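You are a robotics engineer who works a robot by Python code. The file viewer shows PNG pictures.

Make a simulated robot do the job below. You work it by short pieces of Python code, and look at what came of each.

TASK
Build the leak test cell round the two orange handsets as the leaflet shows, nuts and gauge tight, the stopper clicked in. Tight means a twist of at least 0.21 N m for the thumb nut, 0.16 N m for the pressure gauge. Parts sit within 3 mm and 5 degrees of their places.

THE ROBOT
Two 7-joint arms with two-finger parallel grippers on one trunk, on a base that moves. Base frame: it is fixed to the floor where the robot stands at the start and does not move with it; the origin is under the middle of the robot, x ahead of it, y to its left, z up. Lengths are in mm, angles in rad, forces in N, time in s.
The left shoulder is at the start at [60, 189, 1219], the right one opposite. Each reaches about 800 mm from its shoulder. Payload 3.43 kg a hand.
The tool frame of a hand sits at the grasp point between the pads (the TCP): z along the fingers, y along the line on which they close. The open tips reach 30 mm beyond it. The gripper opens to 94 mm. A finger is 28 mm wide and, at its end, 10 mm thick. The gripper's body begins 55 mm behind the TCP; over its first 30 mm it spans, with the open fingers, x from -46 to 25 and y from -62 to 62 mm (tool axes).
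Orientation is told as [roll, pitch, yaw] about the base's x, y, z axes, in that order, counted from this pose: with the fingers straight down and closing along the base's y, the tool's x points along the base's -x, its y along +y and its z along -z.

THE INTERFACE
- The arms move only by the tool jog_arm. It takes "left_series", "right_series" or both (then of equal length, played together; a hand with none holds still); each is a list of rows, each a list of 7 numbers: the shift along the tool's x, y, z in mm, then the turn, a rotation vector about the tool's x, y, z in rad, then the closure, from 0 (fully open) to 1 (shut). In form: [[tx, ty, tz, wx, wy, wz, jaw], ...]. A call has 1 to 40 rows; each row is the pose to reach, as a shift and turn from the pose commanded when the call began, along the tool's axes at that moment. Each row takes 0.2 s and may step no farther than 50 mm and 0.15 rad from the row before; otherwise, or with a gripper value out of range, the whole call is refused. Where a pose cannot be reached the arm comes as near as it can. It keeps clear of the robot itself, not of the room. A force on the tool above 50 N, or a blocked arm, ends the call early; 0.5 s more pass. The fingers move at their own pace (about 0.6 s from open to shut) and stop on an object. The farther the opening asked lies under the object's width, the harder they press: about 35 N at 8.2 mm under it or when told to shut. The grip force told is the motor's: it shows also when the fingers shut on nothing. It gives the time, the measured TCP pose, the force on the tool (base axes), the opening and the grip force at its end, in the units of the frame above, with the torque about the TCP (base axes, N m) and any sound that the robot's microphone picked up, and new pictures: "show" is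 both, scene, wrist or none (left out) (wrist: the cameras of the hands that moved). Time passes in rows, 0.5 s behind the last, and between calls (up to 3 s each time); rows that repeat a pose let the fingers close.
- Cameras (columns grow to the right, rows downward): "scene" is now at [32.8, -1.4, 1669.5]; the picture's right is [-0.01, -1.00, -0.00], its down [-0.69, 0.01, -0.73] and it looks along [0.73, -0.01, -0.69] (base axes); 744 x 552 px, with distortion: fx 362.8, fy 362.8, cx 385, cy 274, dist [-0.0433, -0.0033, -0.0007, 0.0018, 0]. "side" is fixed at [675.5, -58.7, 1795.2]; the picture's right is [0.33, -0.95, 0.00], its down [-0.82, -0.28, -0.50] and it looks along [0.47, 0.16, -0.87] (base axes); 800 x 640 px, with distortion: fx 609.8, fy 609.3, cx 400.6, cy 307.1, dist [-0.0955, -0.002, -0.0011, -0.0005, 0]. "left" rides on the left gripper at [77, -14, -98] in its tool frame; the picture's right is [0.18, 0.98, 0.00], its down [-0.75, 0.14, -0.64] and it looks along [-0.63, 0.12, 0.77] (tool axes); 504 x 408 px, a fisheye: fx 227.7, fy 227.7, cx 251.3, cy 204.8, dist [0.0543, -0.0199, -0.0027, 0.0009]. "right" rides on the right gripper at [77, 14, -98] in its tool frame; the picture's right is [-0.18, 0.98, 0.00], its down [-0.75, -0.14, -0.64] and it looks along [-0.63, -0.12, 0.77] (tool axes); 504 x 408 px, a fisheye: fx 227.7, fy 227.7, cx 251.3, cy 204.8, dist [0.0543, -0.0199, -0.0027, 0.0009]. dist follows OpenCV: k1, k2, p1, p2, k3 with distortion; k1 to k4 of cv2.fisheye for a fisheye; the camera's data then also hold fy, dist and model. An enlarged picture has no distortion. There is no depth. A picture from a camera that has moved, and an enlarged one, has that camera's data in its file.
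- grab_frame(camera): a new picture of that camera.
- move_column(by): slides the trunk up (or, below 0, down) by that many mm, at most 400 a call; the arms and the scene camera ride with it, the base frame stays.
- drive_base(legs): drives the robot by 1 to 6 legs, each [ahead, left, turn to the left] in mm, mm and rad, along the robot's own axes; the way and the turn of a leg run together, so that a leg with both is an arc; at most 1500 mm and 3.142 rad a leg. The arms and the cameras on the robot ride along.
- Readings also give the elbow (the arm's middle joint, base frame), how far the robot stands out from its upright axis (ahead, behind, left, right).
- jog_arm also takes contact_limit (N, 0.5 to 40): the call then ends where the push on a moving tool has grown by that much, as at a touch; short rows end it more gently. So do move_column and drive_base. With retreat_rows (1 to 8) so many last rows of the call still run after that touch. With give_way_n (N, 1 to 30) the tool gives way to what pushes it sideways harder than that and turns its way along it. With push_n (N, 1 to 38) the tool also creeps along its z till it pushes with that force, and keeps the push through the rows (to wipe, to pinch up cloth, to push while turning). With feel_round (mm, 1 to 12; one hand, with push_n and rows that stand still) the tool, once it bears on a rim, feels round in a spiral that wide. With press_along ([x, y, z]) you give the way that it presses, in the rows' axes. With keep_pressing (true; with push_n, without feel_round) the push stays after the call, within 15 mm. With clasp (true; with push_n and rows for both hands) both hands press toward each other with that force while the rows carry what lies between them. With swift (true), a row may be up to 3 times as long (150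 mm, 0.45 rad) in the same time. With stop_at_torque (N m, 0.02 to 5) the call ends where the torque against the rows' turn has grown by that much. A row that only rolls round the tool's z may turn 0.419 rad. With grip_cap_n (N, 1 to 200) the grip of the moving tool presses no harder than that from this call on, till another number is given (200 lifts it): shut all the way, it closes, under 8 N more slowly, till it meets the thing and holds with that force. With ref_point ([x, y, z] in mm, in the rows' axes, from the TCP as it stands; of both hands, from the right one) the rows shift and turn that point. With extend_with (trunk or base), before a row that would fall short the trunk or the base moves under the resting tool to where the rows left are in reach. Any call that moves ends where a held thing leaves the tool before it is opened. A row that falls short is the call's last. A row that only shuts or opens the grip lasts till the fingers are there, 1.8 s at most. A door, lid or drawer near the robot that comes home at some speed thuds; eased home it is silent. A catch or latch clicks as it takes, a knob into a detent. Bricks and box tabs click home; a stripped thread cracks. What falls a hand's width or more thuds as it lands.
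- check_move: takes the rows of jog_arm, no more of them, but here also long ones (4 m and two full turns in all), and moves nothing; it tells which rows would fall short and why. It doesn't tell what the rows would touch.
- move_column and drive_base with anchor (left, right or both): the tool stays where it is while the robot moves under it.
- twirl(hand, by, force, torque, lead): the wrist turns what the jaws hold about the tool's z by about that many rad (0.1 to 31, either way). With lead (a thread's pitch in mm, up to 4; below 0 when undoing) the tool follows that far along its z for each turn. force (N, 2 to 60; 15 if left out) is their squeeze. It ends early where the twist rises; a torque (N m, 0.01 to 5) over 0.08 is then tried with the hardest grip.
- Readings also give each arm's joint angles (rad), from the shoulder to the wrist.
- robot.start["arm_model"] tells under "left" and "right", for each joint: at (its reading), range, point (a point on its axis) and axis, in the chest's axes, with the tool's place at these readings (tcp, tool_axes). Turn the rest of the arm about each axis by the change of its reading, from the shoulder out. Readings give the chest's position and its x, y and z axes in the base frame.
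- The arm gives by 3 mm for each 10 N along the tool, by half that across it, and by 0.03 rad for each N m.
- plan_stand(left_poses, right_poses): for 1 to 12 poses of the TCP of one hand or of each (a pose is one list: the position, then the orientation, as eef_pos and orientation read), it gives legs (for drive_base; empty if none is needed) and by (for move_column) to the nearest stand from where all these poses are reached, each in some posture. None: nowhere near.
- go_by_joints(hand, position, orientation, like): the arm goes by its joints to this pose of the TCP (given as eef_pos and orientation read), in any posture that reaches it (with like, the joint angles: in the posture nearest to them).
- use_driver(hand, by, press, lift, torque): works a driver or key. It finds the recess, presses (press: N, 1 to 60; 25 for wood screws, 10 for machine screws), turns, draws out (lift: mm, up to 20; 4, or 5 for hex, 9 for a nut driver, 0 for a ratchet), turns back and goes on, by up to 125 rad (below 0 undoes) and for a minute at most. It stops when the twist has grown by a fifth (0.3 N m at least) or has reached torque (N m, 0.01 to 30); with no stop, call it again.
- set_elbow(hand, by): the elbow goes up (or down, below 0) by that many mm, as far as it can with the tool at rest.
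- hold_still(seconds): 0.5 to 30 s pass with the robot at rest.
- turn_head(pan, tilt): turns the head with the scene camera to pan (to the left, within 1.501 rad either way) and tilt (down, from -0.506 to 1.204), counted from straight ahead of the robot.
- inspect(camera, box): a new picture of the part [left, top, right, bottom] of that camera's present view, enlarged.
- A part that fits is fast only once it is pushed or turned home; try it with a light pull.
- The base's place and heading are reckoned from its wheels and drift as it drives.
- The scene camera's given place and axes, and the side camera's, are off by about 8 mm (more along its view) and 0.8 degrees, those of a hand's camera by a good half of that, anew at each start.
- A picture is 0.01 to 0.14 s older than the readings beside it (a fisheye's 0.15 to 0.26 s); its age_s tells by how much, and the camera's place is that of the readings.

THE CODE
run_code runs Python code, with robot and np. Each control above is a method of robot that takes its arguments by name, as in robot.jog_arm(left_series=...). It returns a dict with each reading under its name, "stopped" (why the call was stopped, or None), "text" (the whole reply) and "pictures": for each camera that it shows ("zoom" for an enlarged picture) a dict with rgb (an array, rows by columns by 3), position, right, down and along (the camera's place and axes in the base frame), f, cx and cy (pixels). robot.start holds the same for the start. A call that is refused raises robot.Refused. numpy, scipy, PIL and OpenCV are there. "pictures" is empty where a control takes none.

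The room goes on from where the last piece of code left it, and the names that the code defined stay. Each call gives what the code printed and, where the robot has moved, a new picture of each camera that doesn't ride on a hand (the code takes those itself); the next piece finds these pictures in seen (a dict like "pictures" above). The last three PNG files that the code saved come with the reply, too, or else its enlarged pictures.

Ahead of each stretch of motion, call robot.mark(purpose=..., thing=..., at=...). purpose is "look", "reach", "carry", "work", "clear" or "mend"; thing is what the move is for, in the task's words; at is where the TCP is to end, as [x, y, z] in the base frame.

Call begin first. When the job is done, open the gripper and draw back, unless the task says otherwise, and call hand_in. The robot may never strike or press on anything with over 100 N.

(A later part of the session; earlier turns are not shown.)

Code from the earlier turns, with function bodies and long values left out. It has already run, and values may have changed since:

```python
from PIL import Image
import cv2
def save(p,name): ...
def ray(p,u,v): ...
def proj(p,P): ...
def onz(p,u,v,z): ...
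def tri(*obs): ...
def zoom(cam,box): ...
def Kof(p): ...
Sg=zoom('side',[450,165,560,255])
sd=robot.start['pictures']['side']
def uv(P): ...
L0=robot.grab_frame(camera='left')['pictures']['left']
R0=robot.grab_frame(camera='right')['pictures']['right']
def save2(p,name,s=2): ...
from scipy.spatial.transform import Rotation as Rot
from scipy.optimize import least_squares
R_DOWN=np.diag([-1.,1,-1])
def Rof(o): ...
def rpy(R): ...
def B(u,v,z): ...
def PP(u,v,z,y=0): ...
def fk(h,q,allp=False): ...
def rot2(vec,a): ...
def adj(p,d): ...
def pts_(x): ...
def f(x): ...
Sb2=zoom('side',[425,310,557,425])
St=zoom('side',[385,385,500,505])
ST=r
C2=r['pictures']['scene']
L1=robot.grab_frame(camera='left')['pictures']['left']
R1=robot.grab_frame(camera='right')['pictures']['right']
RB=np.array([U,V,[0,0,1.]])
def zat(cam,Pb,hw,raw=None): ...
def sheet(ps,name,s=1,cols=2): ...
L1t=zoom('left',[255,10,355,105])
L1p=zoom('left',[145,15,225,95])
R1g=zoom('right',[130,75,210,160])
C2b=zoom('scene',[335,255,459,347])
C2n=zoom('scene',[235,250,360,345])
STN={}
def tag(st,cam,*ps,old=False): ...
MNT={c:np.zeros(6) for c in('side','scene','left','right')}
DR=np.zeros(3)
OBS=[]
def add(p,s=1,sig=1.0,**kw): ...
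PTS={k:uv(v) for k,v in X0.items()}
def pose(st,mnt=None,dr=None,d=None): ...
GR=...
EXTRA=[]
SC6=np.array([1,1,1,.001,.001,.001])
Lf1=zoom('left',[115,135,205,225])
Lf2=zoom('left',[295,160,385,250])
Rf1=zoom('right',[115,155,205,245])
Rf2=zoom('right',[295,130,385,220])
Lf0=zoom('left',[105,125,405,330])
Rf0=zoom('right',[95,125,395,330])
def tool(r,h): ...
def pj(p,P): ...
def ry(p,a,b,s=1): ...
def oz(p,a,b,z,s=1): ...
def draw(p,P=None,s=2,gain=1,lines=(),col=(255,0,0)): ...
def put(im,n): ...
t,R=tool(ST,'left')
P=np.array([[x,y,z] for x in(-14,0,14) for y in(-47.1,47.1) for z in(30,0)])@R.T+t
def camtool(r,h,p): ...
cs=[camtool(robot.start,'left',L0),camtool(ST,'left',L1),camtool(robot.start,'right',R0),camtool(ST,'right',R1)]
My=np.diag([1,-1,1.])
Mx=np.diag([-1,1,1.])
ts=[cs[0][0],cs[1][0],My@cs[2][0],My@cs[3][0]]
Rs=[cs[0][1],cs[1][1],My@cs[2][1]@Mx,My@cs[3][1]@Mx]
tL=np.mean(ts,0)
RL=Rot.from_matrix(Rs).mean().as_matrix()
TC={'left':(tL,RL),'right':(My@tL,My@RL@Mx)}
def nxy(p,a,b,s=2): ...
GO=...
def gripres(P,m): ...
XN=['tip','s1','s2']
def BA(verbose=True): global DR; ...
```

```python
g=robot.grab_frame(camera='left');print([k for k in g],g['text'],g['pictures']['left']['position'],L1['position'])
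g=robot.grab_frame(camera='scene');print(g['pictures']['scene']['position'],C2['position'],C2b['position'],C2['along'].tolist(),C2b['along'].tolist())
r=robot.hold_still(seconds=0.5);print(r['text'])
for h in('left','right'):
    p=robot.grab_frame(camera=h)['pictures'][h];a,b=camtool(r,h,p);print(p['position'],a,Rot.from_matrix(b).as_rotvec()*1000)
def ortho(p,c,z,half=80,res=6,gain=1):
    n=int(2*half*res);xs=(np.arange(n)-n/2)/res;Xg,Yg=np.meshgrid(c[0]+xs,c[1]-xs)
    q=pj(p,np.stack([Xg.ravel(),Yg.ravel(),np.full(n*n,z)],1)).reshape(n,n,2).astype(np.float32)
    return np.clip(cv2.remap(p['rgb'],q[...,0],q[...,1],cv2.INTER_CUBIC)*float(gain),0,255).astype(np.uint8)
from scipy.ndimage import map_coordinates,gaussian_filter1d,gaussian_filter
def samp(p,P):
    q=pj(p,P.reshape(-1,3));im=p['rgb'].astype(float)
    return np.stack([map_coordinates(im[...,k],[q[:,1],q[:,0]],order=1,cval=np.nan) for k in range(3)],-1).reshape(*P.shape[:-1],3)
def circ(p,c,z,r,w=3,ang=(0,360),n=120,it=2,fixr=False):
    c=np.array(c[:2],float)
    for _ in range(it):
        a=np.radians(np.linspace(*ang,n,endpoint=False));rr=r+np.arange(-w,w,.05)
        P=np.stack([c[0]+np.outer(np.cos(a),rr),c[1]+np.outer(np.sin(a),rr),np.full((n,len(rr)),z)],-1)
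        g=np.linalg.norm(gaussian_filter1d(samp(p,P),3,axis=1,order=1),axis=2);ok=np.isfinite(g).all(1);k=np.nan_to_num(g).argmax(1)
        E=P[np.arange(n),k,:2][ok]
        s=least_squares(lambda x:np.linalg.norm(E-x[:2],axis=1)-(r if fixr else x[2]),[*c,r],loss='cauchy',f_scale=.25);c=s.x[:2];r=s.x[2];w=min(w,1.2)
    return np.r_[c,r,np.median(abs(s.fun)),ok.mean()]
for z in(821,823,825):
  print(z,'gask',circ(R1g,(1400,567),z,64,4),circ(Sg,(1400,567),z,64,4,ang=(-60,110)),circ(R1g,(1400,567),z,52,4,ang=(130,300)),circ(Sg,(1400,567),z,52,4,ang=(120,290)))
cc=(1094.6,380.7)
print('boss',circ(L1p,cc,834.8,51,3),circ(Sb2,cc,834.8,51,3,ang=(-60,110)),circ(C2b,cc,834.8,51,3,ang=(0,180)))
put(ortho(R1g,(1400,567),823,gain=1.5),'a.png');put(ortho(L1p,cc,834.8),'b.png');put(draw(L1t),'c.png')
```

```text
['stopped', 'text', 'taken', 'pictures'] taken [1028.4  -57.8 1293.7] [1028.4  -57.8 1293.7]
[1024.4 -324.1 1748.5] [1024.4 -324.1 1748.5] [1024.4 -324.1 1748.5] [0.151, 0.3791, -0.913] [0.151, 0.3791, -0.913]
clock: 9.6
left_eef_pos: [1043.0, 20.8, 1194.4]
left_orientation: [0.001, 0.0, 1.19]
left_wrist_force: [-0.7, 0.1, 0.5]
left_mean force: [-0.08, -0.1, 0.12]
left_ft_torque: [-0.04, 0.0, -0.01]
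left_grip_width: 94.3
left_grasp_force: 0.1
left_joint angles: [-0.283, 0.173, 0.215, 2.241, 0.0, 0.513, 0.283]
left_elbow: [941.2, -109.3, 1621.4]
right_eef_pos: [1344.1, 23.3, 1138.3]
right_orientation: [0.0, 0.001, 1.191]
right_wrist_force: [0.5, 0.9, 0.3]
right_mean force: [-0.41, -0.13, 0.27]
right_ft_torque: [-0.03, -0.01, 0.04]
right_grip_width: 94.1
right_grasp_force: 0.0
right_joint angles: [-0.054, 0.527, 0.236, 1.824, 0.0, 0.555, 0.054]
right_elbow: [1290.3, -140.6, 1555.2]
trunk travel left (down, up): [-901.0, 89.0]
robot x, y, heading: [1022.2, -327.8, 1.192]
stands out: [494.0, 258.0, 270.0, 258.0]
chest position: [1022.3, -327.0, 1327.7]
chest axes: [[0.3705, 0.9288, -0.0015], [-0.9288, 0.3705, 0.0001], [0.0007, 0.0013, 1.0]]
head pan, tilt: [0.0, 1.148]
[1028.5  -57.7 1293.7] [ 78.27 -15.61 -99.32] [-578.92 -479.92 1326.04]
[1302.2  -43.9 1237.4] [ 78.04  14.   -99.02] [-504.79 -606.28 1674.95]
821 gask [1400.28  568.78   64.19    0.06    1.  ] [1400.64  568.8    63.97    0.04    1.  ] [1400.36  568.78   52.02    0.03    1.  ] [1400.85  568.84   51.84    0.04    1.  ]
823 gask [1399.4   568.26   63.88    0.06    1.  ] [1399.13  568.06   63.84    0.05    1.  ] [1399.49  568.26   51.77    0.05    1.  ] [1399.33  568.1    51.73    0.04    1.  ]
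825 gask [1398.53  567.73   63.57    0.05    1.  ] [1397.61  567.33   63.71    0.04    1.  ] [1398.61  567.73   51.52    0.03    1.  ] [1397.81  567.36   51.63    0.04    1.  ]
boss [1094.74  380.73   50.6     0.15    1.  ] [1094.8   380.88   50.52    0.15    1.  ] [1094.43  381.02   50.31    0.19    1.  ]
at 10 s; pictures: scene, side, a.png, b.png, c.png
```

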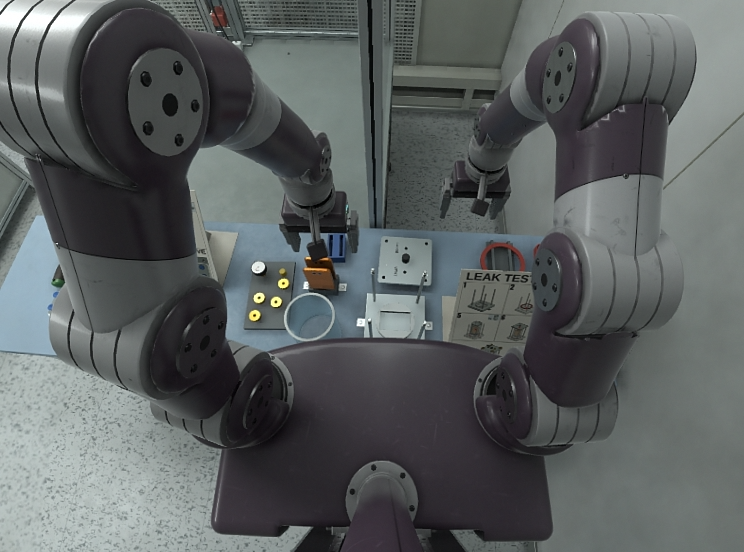

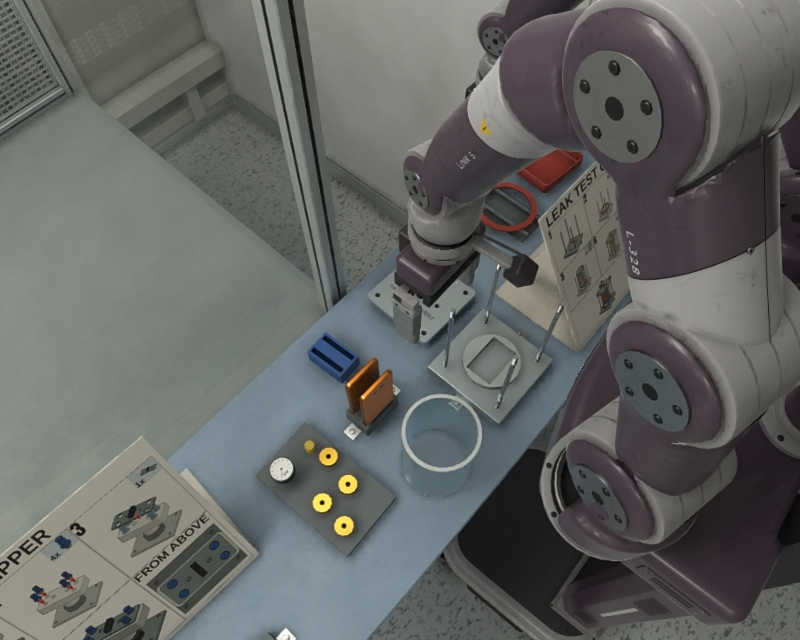

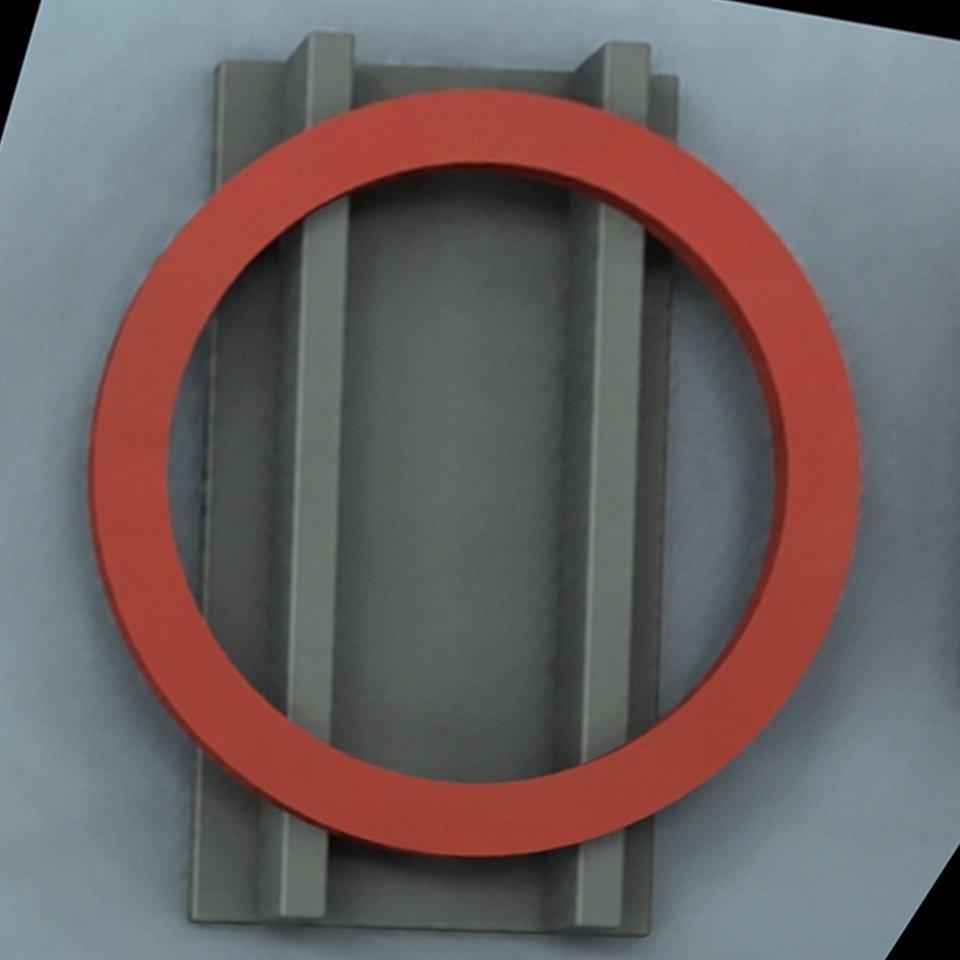

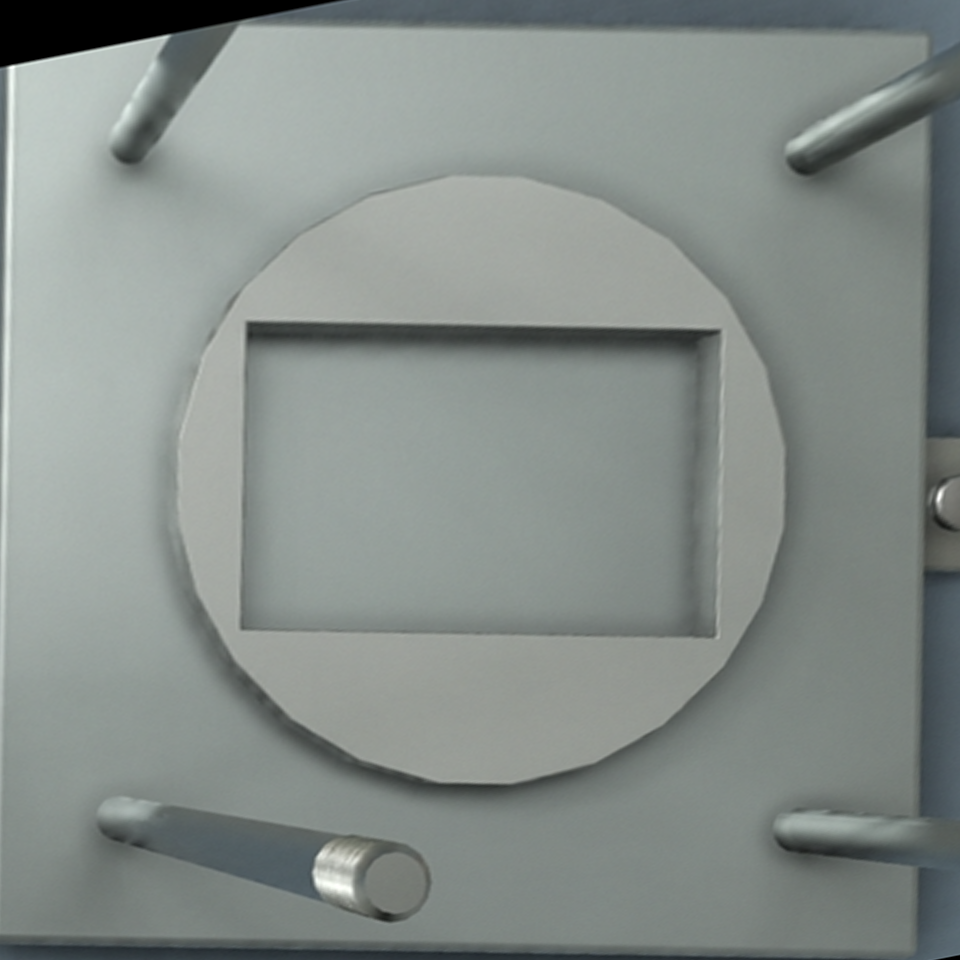

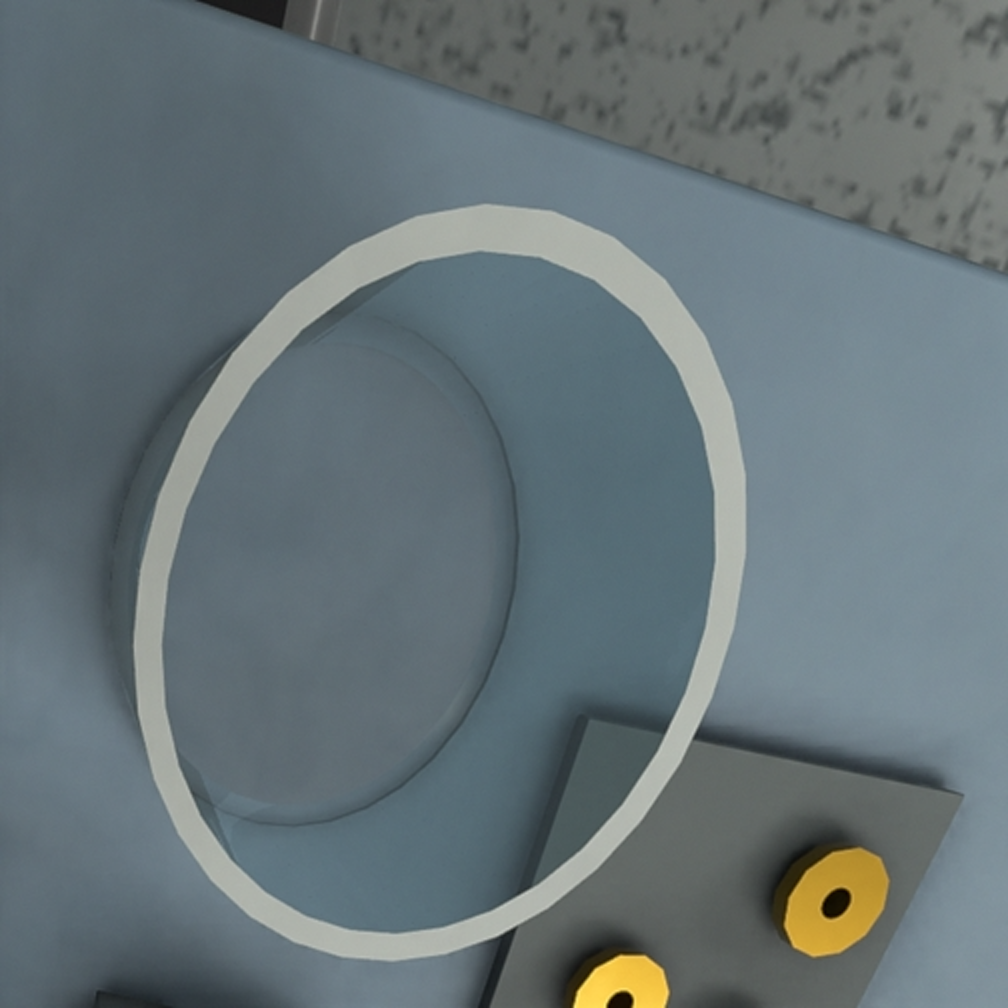

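```python
def RT(psi,tilt=(0,0)): return Rot.from_rotvec([tilt[0],tilt[1],0]).as_matrix()@Rot.from_euler('z',90+psi,degrees=True).as_matrix()@R_DOWN
def desc(t,R):
    return '%s yaw %.2f zaxis(mrad) %s'%(t,(np.degrees(np.arctan2(R[1,0],R[0,0]))+90+180)%360-180,R[:2,2]*1000)
EST={h:tool(r,h) for h in('left','right')};JAW={'left':94.2,'right':94.2};LAST=r
def rows(h,wps,v=200,w=0.65,rnd=60,acc=500):
    # wps: (pos, R or None, opening or None); corners rounded, eased in and out
    t0,R0_=EST[h];P=[t0];Q=[R0_];J=[JAW[h]]
    for a,b,c in wps: P.append(np.array(a,float));Q.append(Q[-1] if b is None else b);J.append(J[-1] if c is None else c)
    rv=[Rot.from_matrix(R0_.T@q).as_rotvec() for q in Q]
    X=np.array([np.r_[R0_.T@(p-t0),q,j] for p,q,j in zip(P,rv,J)])
    D=[X[0]]
    for i in range(1,len(X)-1):
        l1=np.linalg.norm(X[i,:3]-X[i-1,:3])+1e-9;l2=np.linalg.norm(X[i+1,:3]-X[i,:3])+1e-9;k=rnd[i-1] if hasattr(rnd,'__len__') else rnd
        a=X[i]+(X[i-1]-X[i])*min(.5,k/l1);b=X[i]+(X[i+1]-X[i])*min(.5,k/l2)
        D+=[(1-s)**2*a+2*s*(1-s)*X[i]+s*s*b for s in np.linspace(0,1,15)]
    D=np.array(D+[X[-1]]);d=np.diff(D,axis=0)
    T=np.r_[0,np.cumsum(np.maximum.reduce([np.linalg.norm(d[:,:3],axis=1)/v,np.linalg.norm(d[:,3:6],axis=1)/w,abs(d[:,6])/140])+1e-9)]
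    ta=min(max(v/acc,.25),T[-1]);n=max(1,int(np.ceil((T[-1]+ta)/.2)));tt=np.linspace(0,T[-1]+ta,n+1)[1:]
    s=np.where(tt<ta,tt**2/2/ta,np.where(tt>T[-1],T[-1]-(T[-1]+ta-tt)**2/2/ta,tt-ta/2))
    O=np.stack([np.interp(s,T,D[:,k]) for k in range(7)],1);O[:,6]=np.clip(1-O[:,6]/94.2,0,1)
    return O.tolist()
def upd(r,hs,show=True):
    global LAST;LAST=r
    for h in hs:
        EST[h]=tool(r,h)
        if show: print(h,desc(*EST[h]),'F',RB@np.array(r.get(h+'_mean force',r[h+'_wrist_force'])),'T',RB@np.array(r[h+'_ft_torque']),'w',r[h+'_grip_width'],'g',r[h+'_grasp_force'],'q',r[h+'_joint angles'])
    if show: print('  t',r['clock'],'chest z',r['chest position'][2],'stopped',r['stopped'],{k:v for k,v in r.items() if k not in robot.start and 'mean' not in k})
    return r
def run(left=None,right=None,**kw):
    a={h+'_series':s for h,s in(('left',left),('right',right)) if s is not None};n=max(len(s) for s in a.values())
    a={k:s+[s[-1]]*(n-len(s)) for k,s in a.items()}
    r=robot.jog_arm(**a,**kw)
    for k,s in a.items(): JAW[k[:-7]]=94.2*(1-s[-1][6])
    return upd(r,[k[:-7] for k in a])
def mark(p,thing,P): robot.mark(purpose=p,thing=thing,at=[round(float(x),1) for x in B(*P)])
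cr=np.mean([PTS['cr%d'%i] for i in(1,2,3,4)],0);e=PTS['cr1']-PTS['cr2']+PTS['cr4']-PTS['cr3'];cry=np.degrees(np.arctan2(e[1],e[0]));print(cr,cry)
def cell():
    A,B_,C,D=[PTS[k] for k in GR[0]];e=A-D+B_-C;e2=A-B_+D-C
    return (A+B_+C+D)/4,np.degrees((np.arctan2(e[1],e[0])+np.arctan2(-e2[0],e2[1]))/2)
CC,CY=cell();print(CC,CY)
rr=rows('right',[((1399.5,570,1040),RT(CY),70),((1399.5,568.3,872),None,68)],rnd=90)
rl=rows('left',[((cr[0],cr[1],1090),RT(cry-15),None),((cr[0],cr[1],900),RT(cry),None)],rnd=80)
print(len(rr),len(rl));n=max(len(rr),len(rl))
print(robot.check_move(left_series=rl+[rl[-1]]*(n-len(rl)),right_series=rr+[rr[-1]]*(n-len(rr)))['text'])
for z in(965,970,975):print(z,circ(L1t,(905,362),z,58,3.5,ang=(0,180),it=3),circ(St,(905,362),z,58,3.5,ang=(-60,110),it=3))
print([oz(L1t,a,b,970,2) for a,b in((135,640),(745,520),(490,205),(380,960))],[oz(St,a,b,970) for a,b in((184,245),(605,260),(390,48))])
```

```text
[921.7  598.3  836.81] 92.91305238558003
[1094.64  380.68 1021.61] -1.0208767887599095
11 17
every row is in reach
965 [904.07 360.32  58.84   0.37   0.67] [904.84 361.03  58.94   0.43   0.78]
970 [903.73 362.87  57.67   0.5    0.62] [903.96 361.09  58.61   0.51   0.76]
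975 [905.49 359.17  58.29   0.48   0.63] [900.17 360.52  60.01   0.41   0.72]
[array([954.07, 355.32, 970.  ]), array([849.13, 316.68, 970.  ]), array([910.33, 288.26, 970.  ]), array([889.04, 399.65, 970.  ])] [array([860.96, 386.46, 970.  ]), array([932.  , 297.92, 970.  ]), array([941.41, 380.03, 970.  ])]
at 10 s; pictures: scene, side
```

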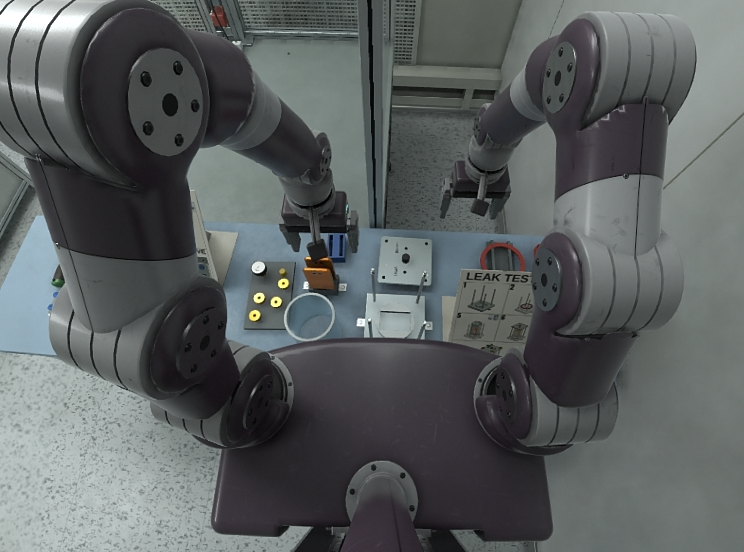

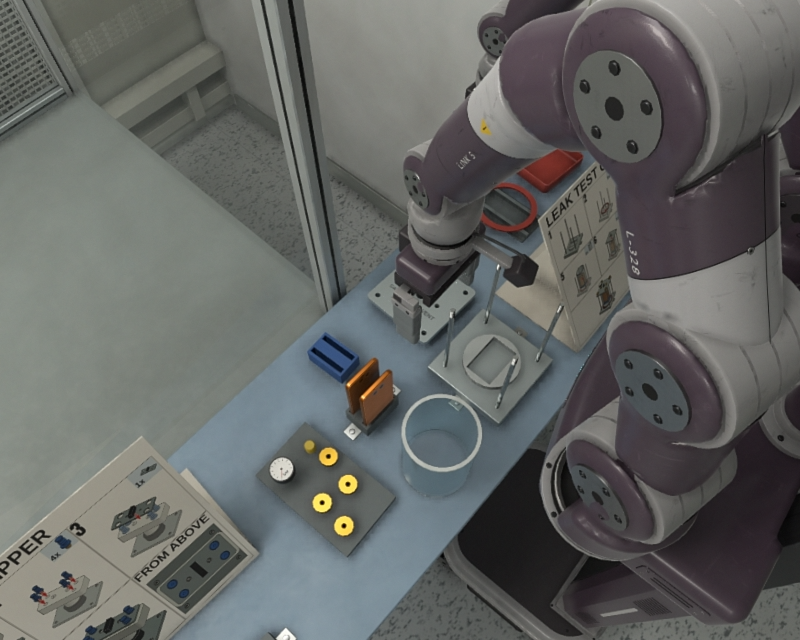

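```python
def tri2(*obs):
    A=np.zeros((3,3));b=np.zeros(3);Rr=[]
    for ob in obs:
        o,d=ry(*ob);M=np.eye(3)-np.outer(d,d);A+=M;b+=M@o;Rr.append((o,M))
    X=np.linalg.solve(A,b);return X,[round(float(np.linalg.norm(M@(X-o))),1) for o,M in Rr]
def vint(a,b):
    o1,d1=ry(*a);o2,d2=ry(*b);s=np.linalg.solve(np.stack([d1[:2],-d2[:2]],1),(o2-o1)[:2]);return o1[:2]+s[0]*d1[:2]
print('post',vint((sd,333,290),(C2,376,220)),'back edge',oz(C2,340,228,804),oz(sd,300,332,804))
for z in(965,970,975,980):print(z,circ(L1t,(899,344),z,57,3,ang=(150,330),it=3),circ(St,(899-(z-970)*.3,344),z,57,3,ang=(-60,110),it=3),circ(C2n,(899,344),z,57,3,ang=(40,220),it=3))
```

```text
post [1031.14  709.39] back edge [923.14 677.25 804.  ] [922.97 688.81 804.  ]
965 [897.62 343.86  57.61   0.05   1.  ] [899.39 344.4   57.24   0.05   1.  ] [897.55 344.84  57.31   0.06   1.  ]
970 [898.77 343.78  56.73   0.05   1.  ] [897.94 343.58  56.9    0.05   1.  ] [898.65 343.27  56.95   0.05   1.  ]
975 [899.92 343.7   55.84   0.05   1.  ] [896.48 342.76  56.56   0.05   1.  ] [899.74 341.7   56.58   0.05   1.  ]
980 [901.08 343.63  54.97   0.06   1.  ] [895.02 341.95  56.22   0.05   1.  ] [902.88 344.    59.34   0.56   1.  ]
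at 10 s; pictures: none, as the robot has not moved
```

```python
mark('reach','gasket',(1399.5,568.3,846))
r=run(left=rl,right=rr)
NST=[2]
def snap(h,*boxes):
    NST[0]+=1;st=h[0].upper()+str(NST[0]);raw=robot.grab_frame(camera=h)['pictures'][h]
    if h=='side': st='side';raw['st']=st
    else: tag(st,h,raw)
    out=[raw]
    for b in boxes:
        if len(b)==2:
            c=pj(raw,np.array(b[0],float))[0];Hh,Ww=raw['rgb'].shape[:2];hw=b[1];hh=hw if h in TC else hw*Hh/Ww
            b=[max(0,c[0]-hw),max(0,c[1]-hh),min(Ww,c[0]+hw),min(Hh,c[1]+hh)]
        p=zoom(h,[int(round(x)) for x in b]);p['st']=st;out.append(p)
    return out
R3=snap('right',((1399.5,568,823),95));L4=snap('left',(cr,68),((1060,560,829),80))
print(R3[0]['st'],L4[0]['st'])
def ring(c,z,r,n=72): a=np.linspace(0,2*np.pi,n+1);return np.stack([c[0]+r*np.cos(a),c[1]+r*np.sin(a),np.full(n+1,z)],1)
put(draw(R3[1],lines=[ring((1399.5,568.3),823,63.9),ring((1399.5,568.3),823,51.8)]),'a.png');put(draw(L4[1],[PTS['cr%d'%i] for i in(1,2,3,4)]),'b.png');put(draw(L4[0],[PTS[k] for k in GR[0]+GR[1]+GR[4]]),'c.png')
```

```text
left [925.75 596.36 900.3 ] yaw 93.04 zaxis(mrad) [ 0.05 -1.  ] F [ 0.05  0.13 -0.7 ] T [ 0.03 -0.03  0.02] w 94.3 g 0.1 q [-0.112, 1.306, 0.223, 1.206, -0.005, 0.405, 1.728]
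right [1400.17  567.09  873.2 ] yaw -0.87 zaxis(mrad) [-0.08 -5.  ] F [ 0.6 -0.4 -0.1] T [-0.02  0.    0.  ] w 68.9 g 0.1 q [0.339, 1.346, 0.272, 1.162, -0.003, 0.361, -0.307]
  t 14.1 chest z 1327.8 stopped None {"left joints allow a turn about the tool's z of": [4.712, -1.222], "right joints allow a turn about the tool's z of": [3.316, -2.618]}
R3 L4
at 14 s; pictures: scene, side, a.png, b.png, c.png
```

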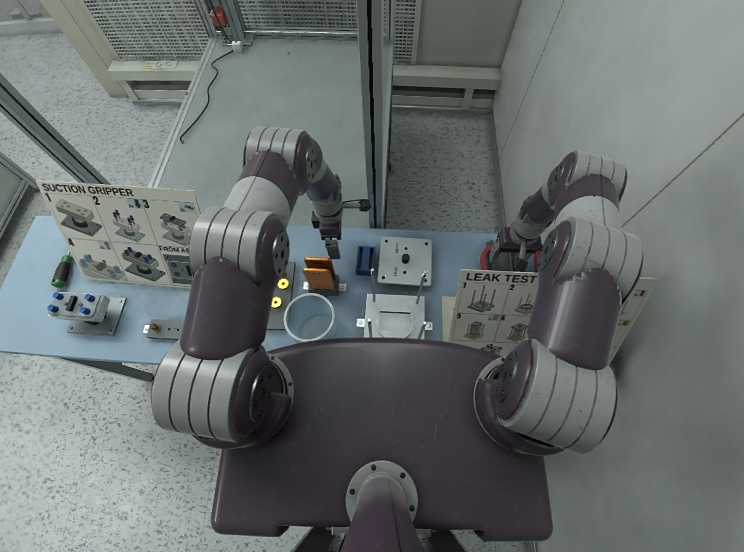

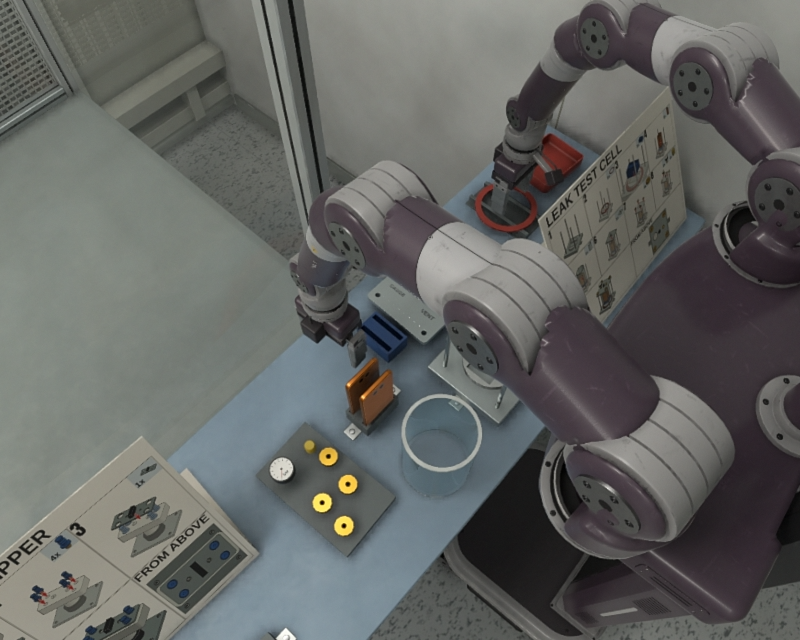

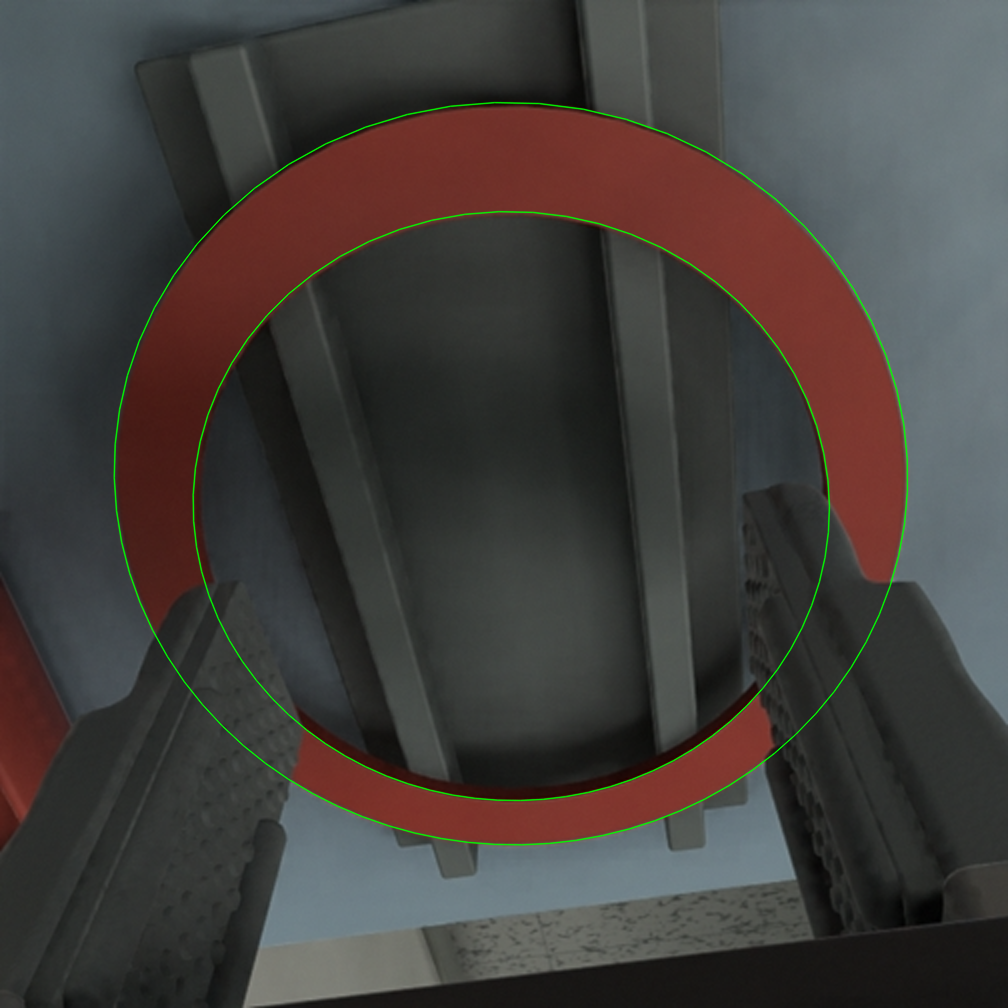

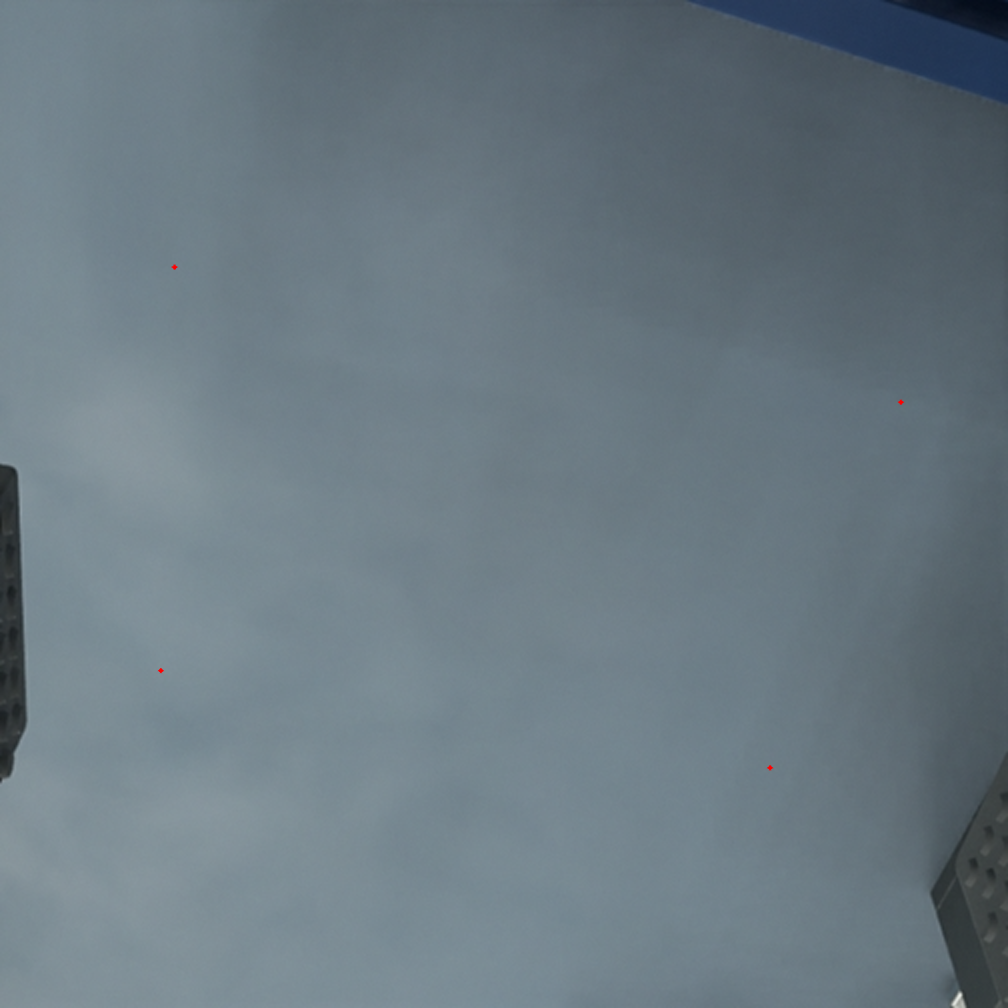

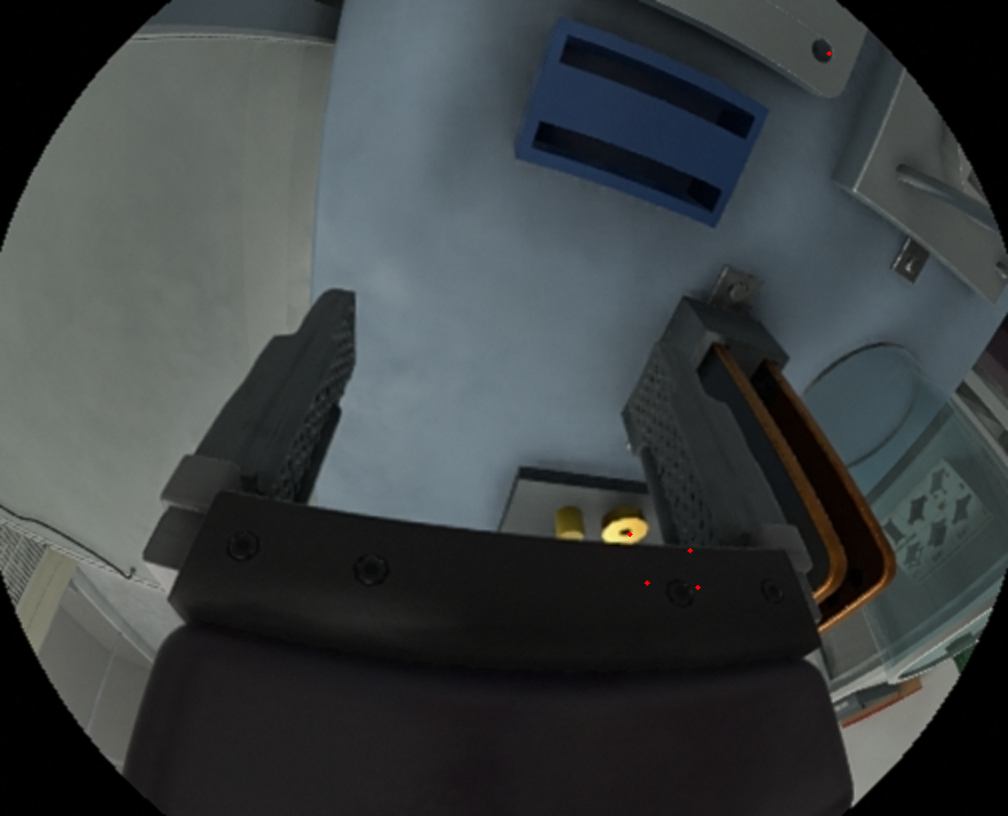

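```python
C5=snap('scene',[335,222,459,314]);S5=snap('side',[335,275,470,385],[250,350,490,560])
L4+=[zoom('left',[250,0,400,125]),zoom('left',[370,0,504,150])]
for p in L4:p['st']='L4'
allP=[PTS[k] for k in GR[0]+GR[1]+GR[3]+GR[4]+GR[5]+GR[6]+['knob','gauge','stop']]
put(draw(C5[1],allP),'a.png');put(draw(S5[1],allP),'b.png');put(draw(L4[3],allP,gain=1.5),'c.png')
```

```text
at 14 s; pictures: a.png, b.png, c.png
```

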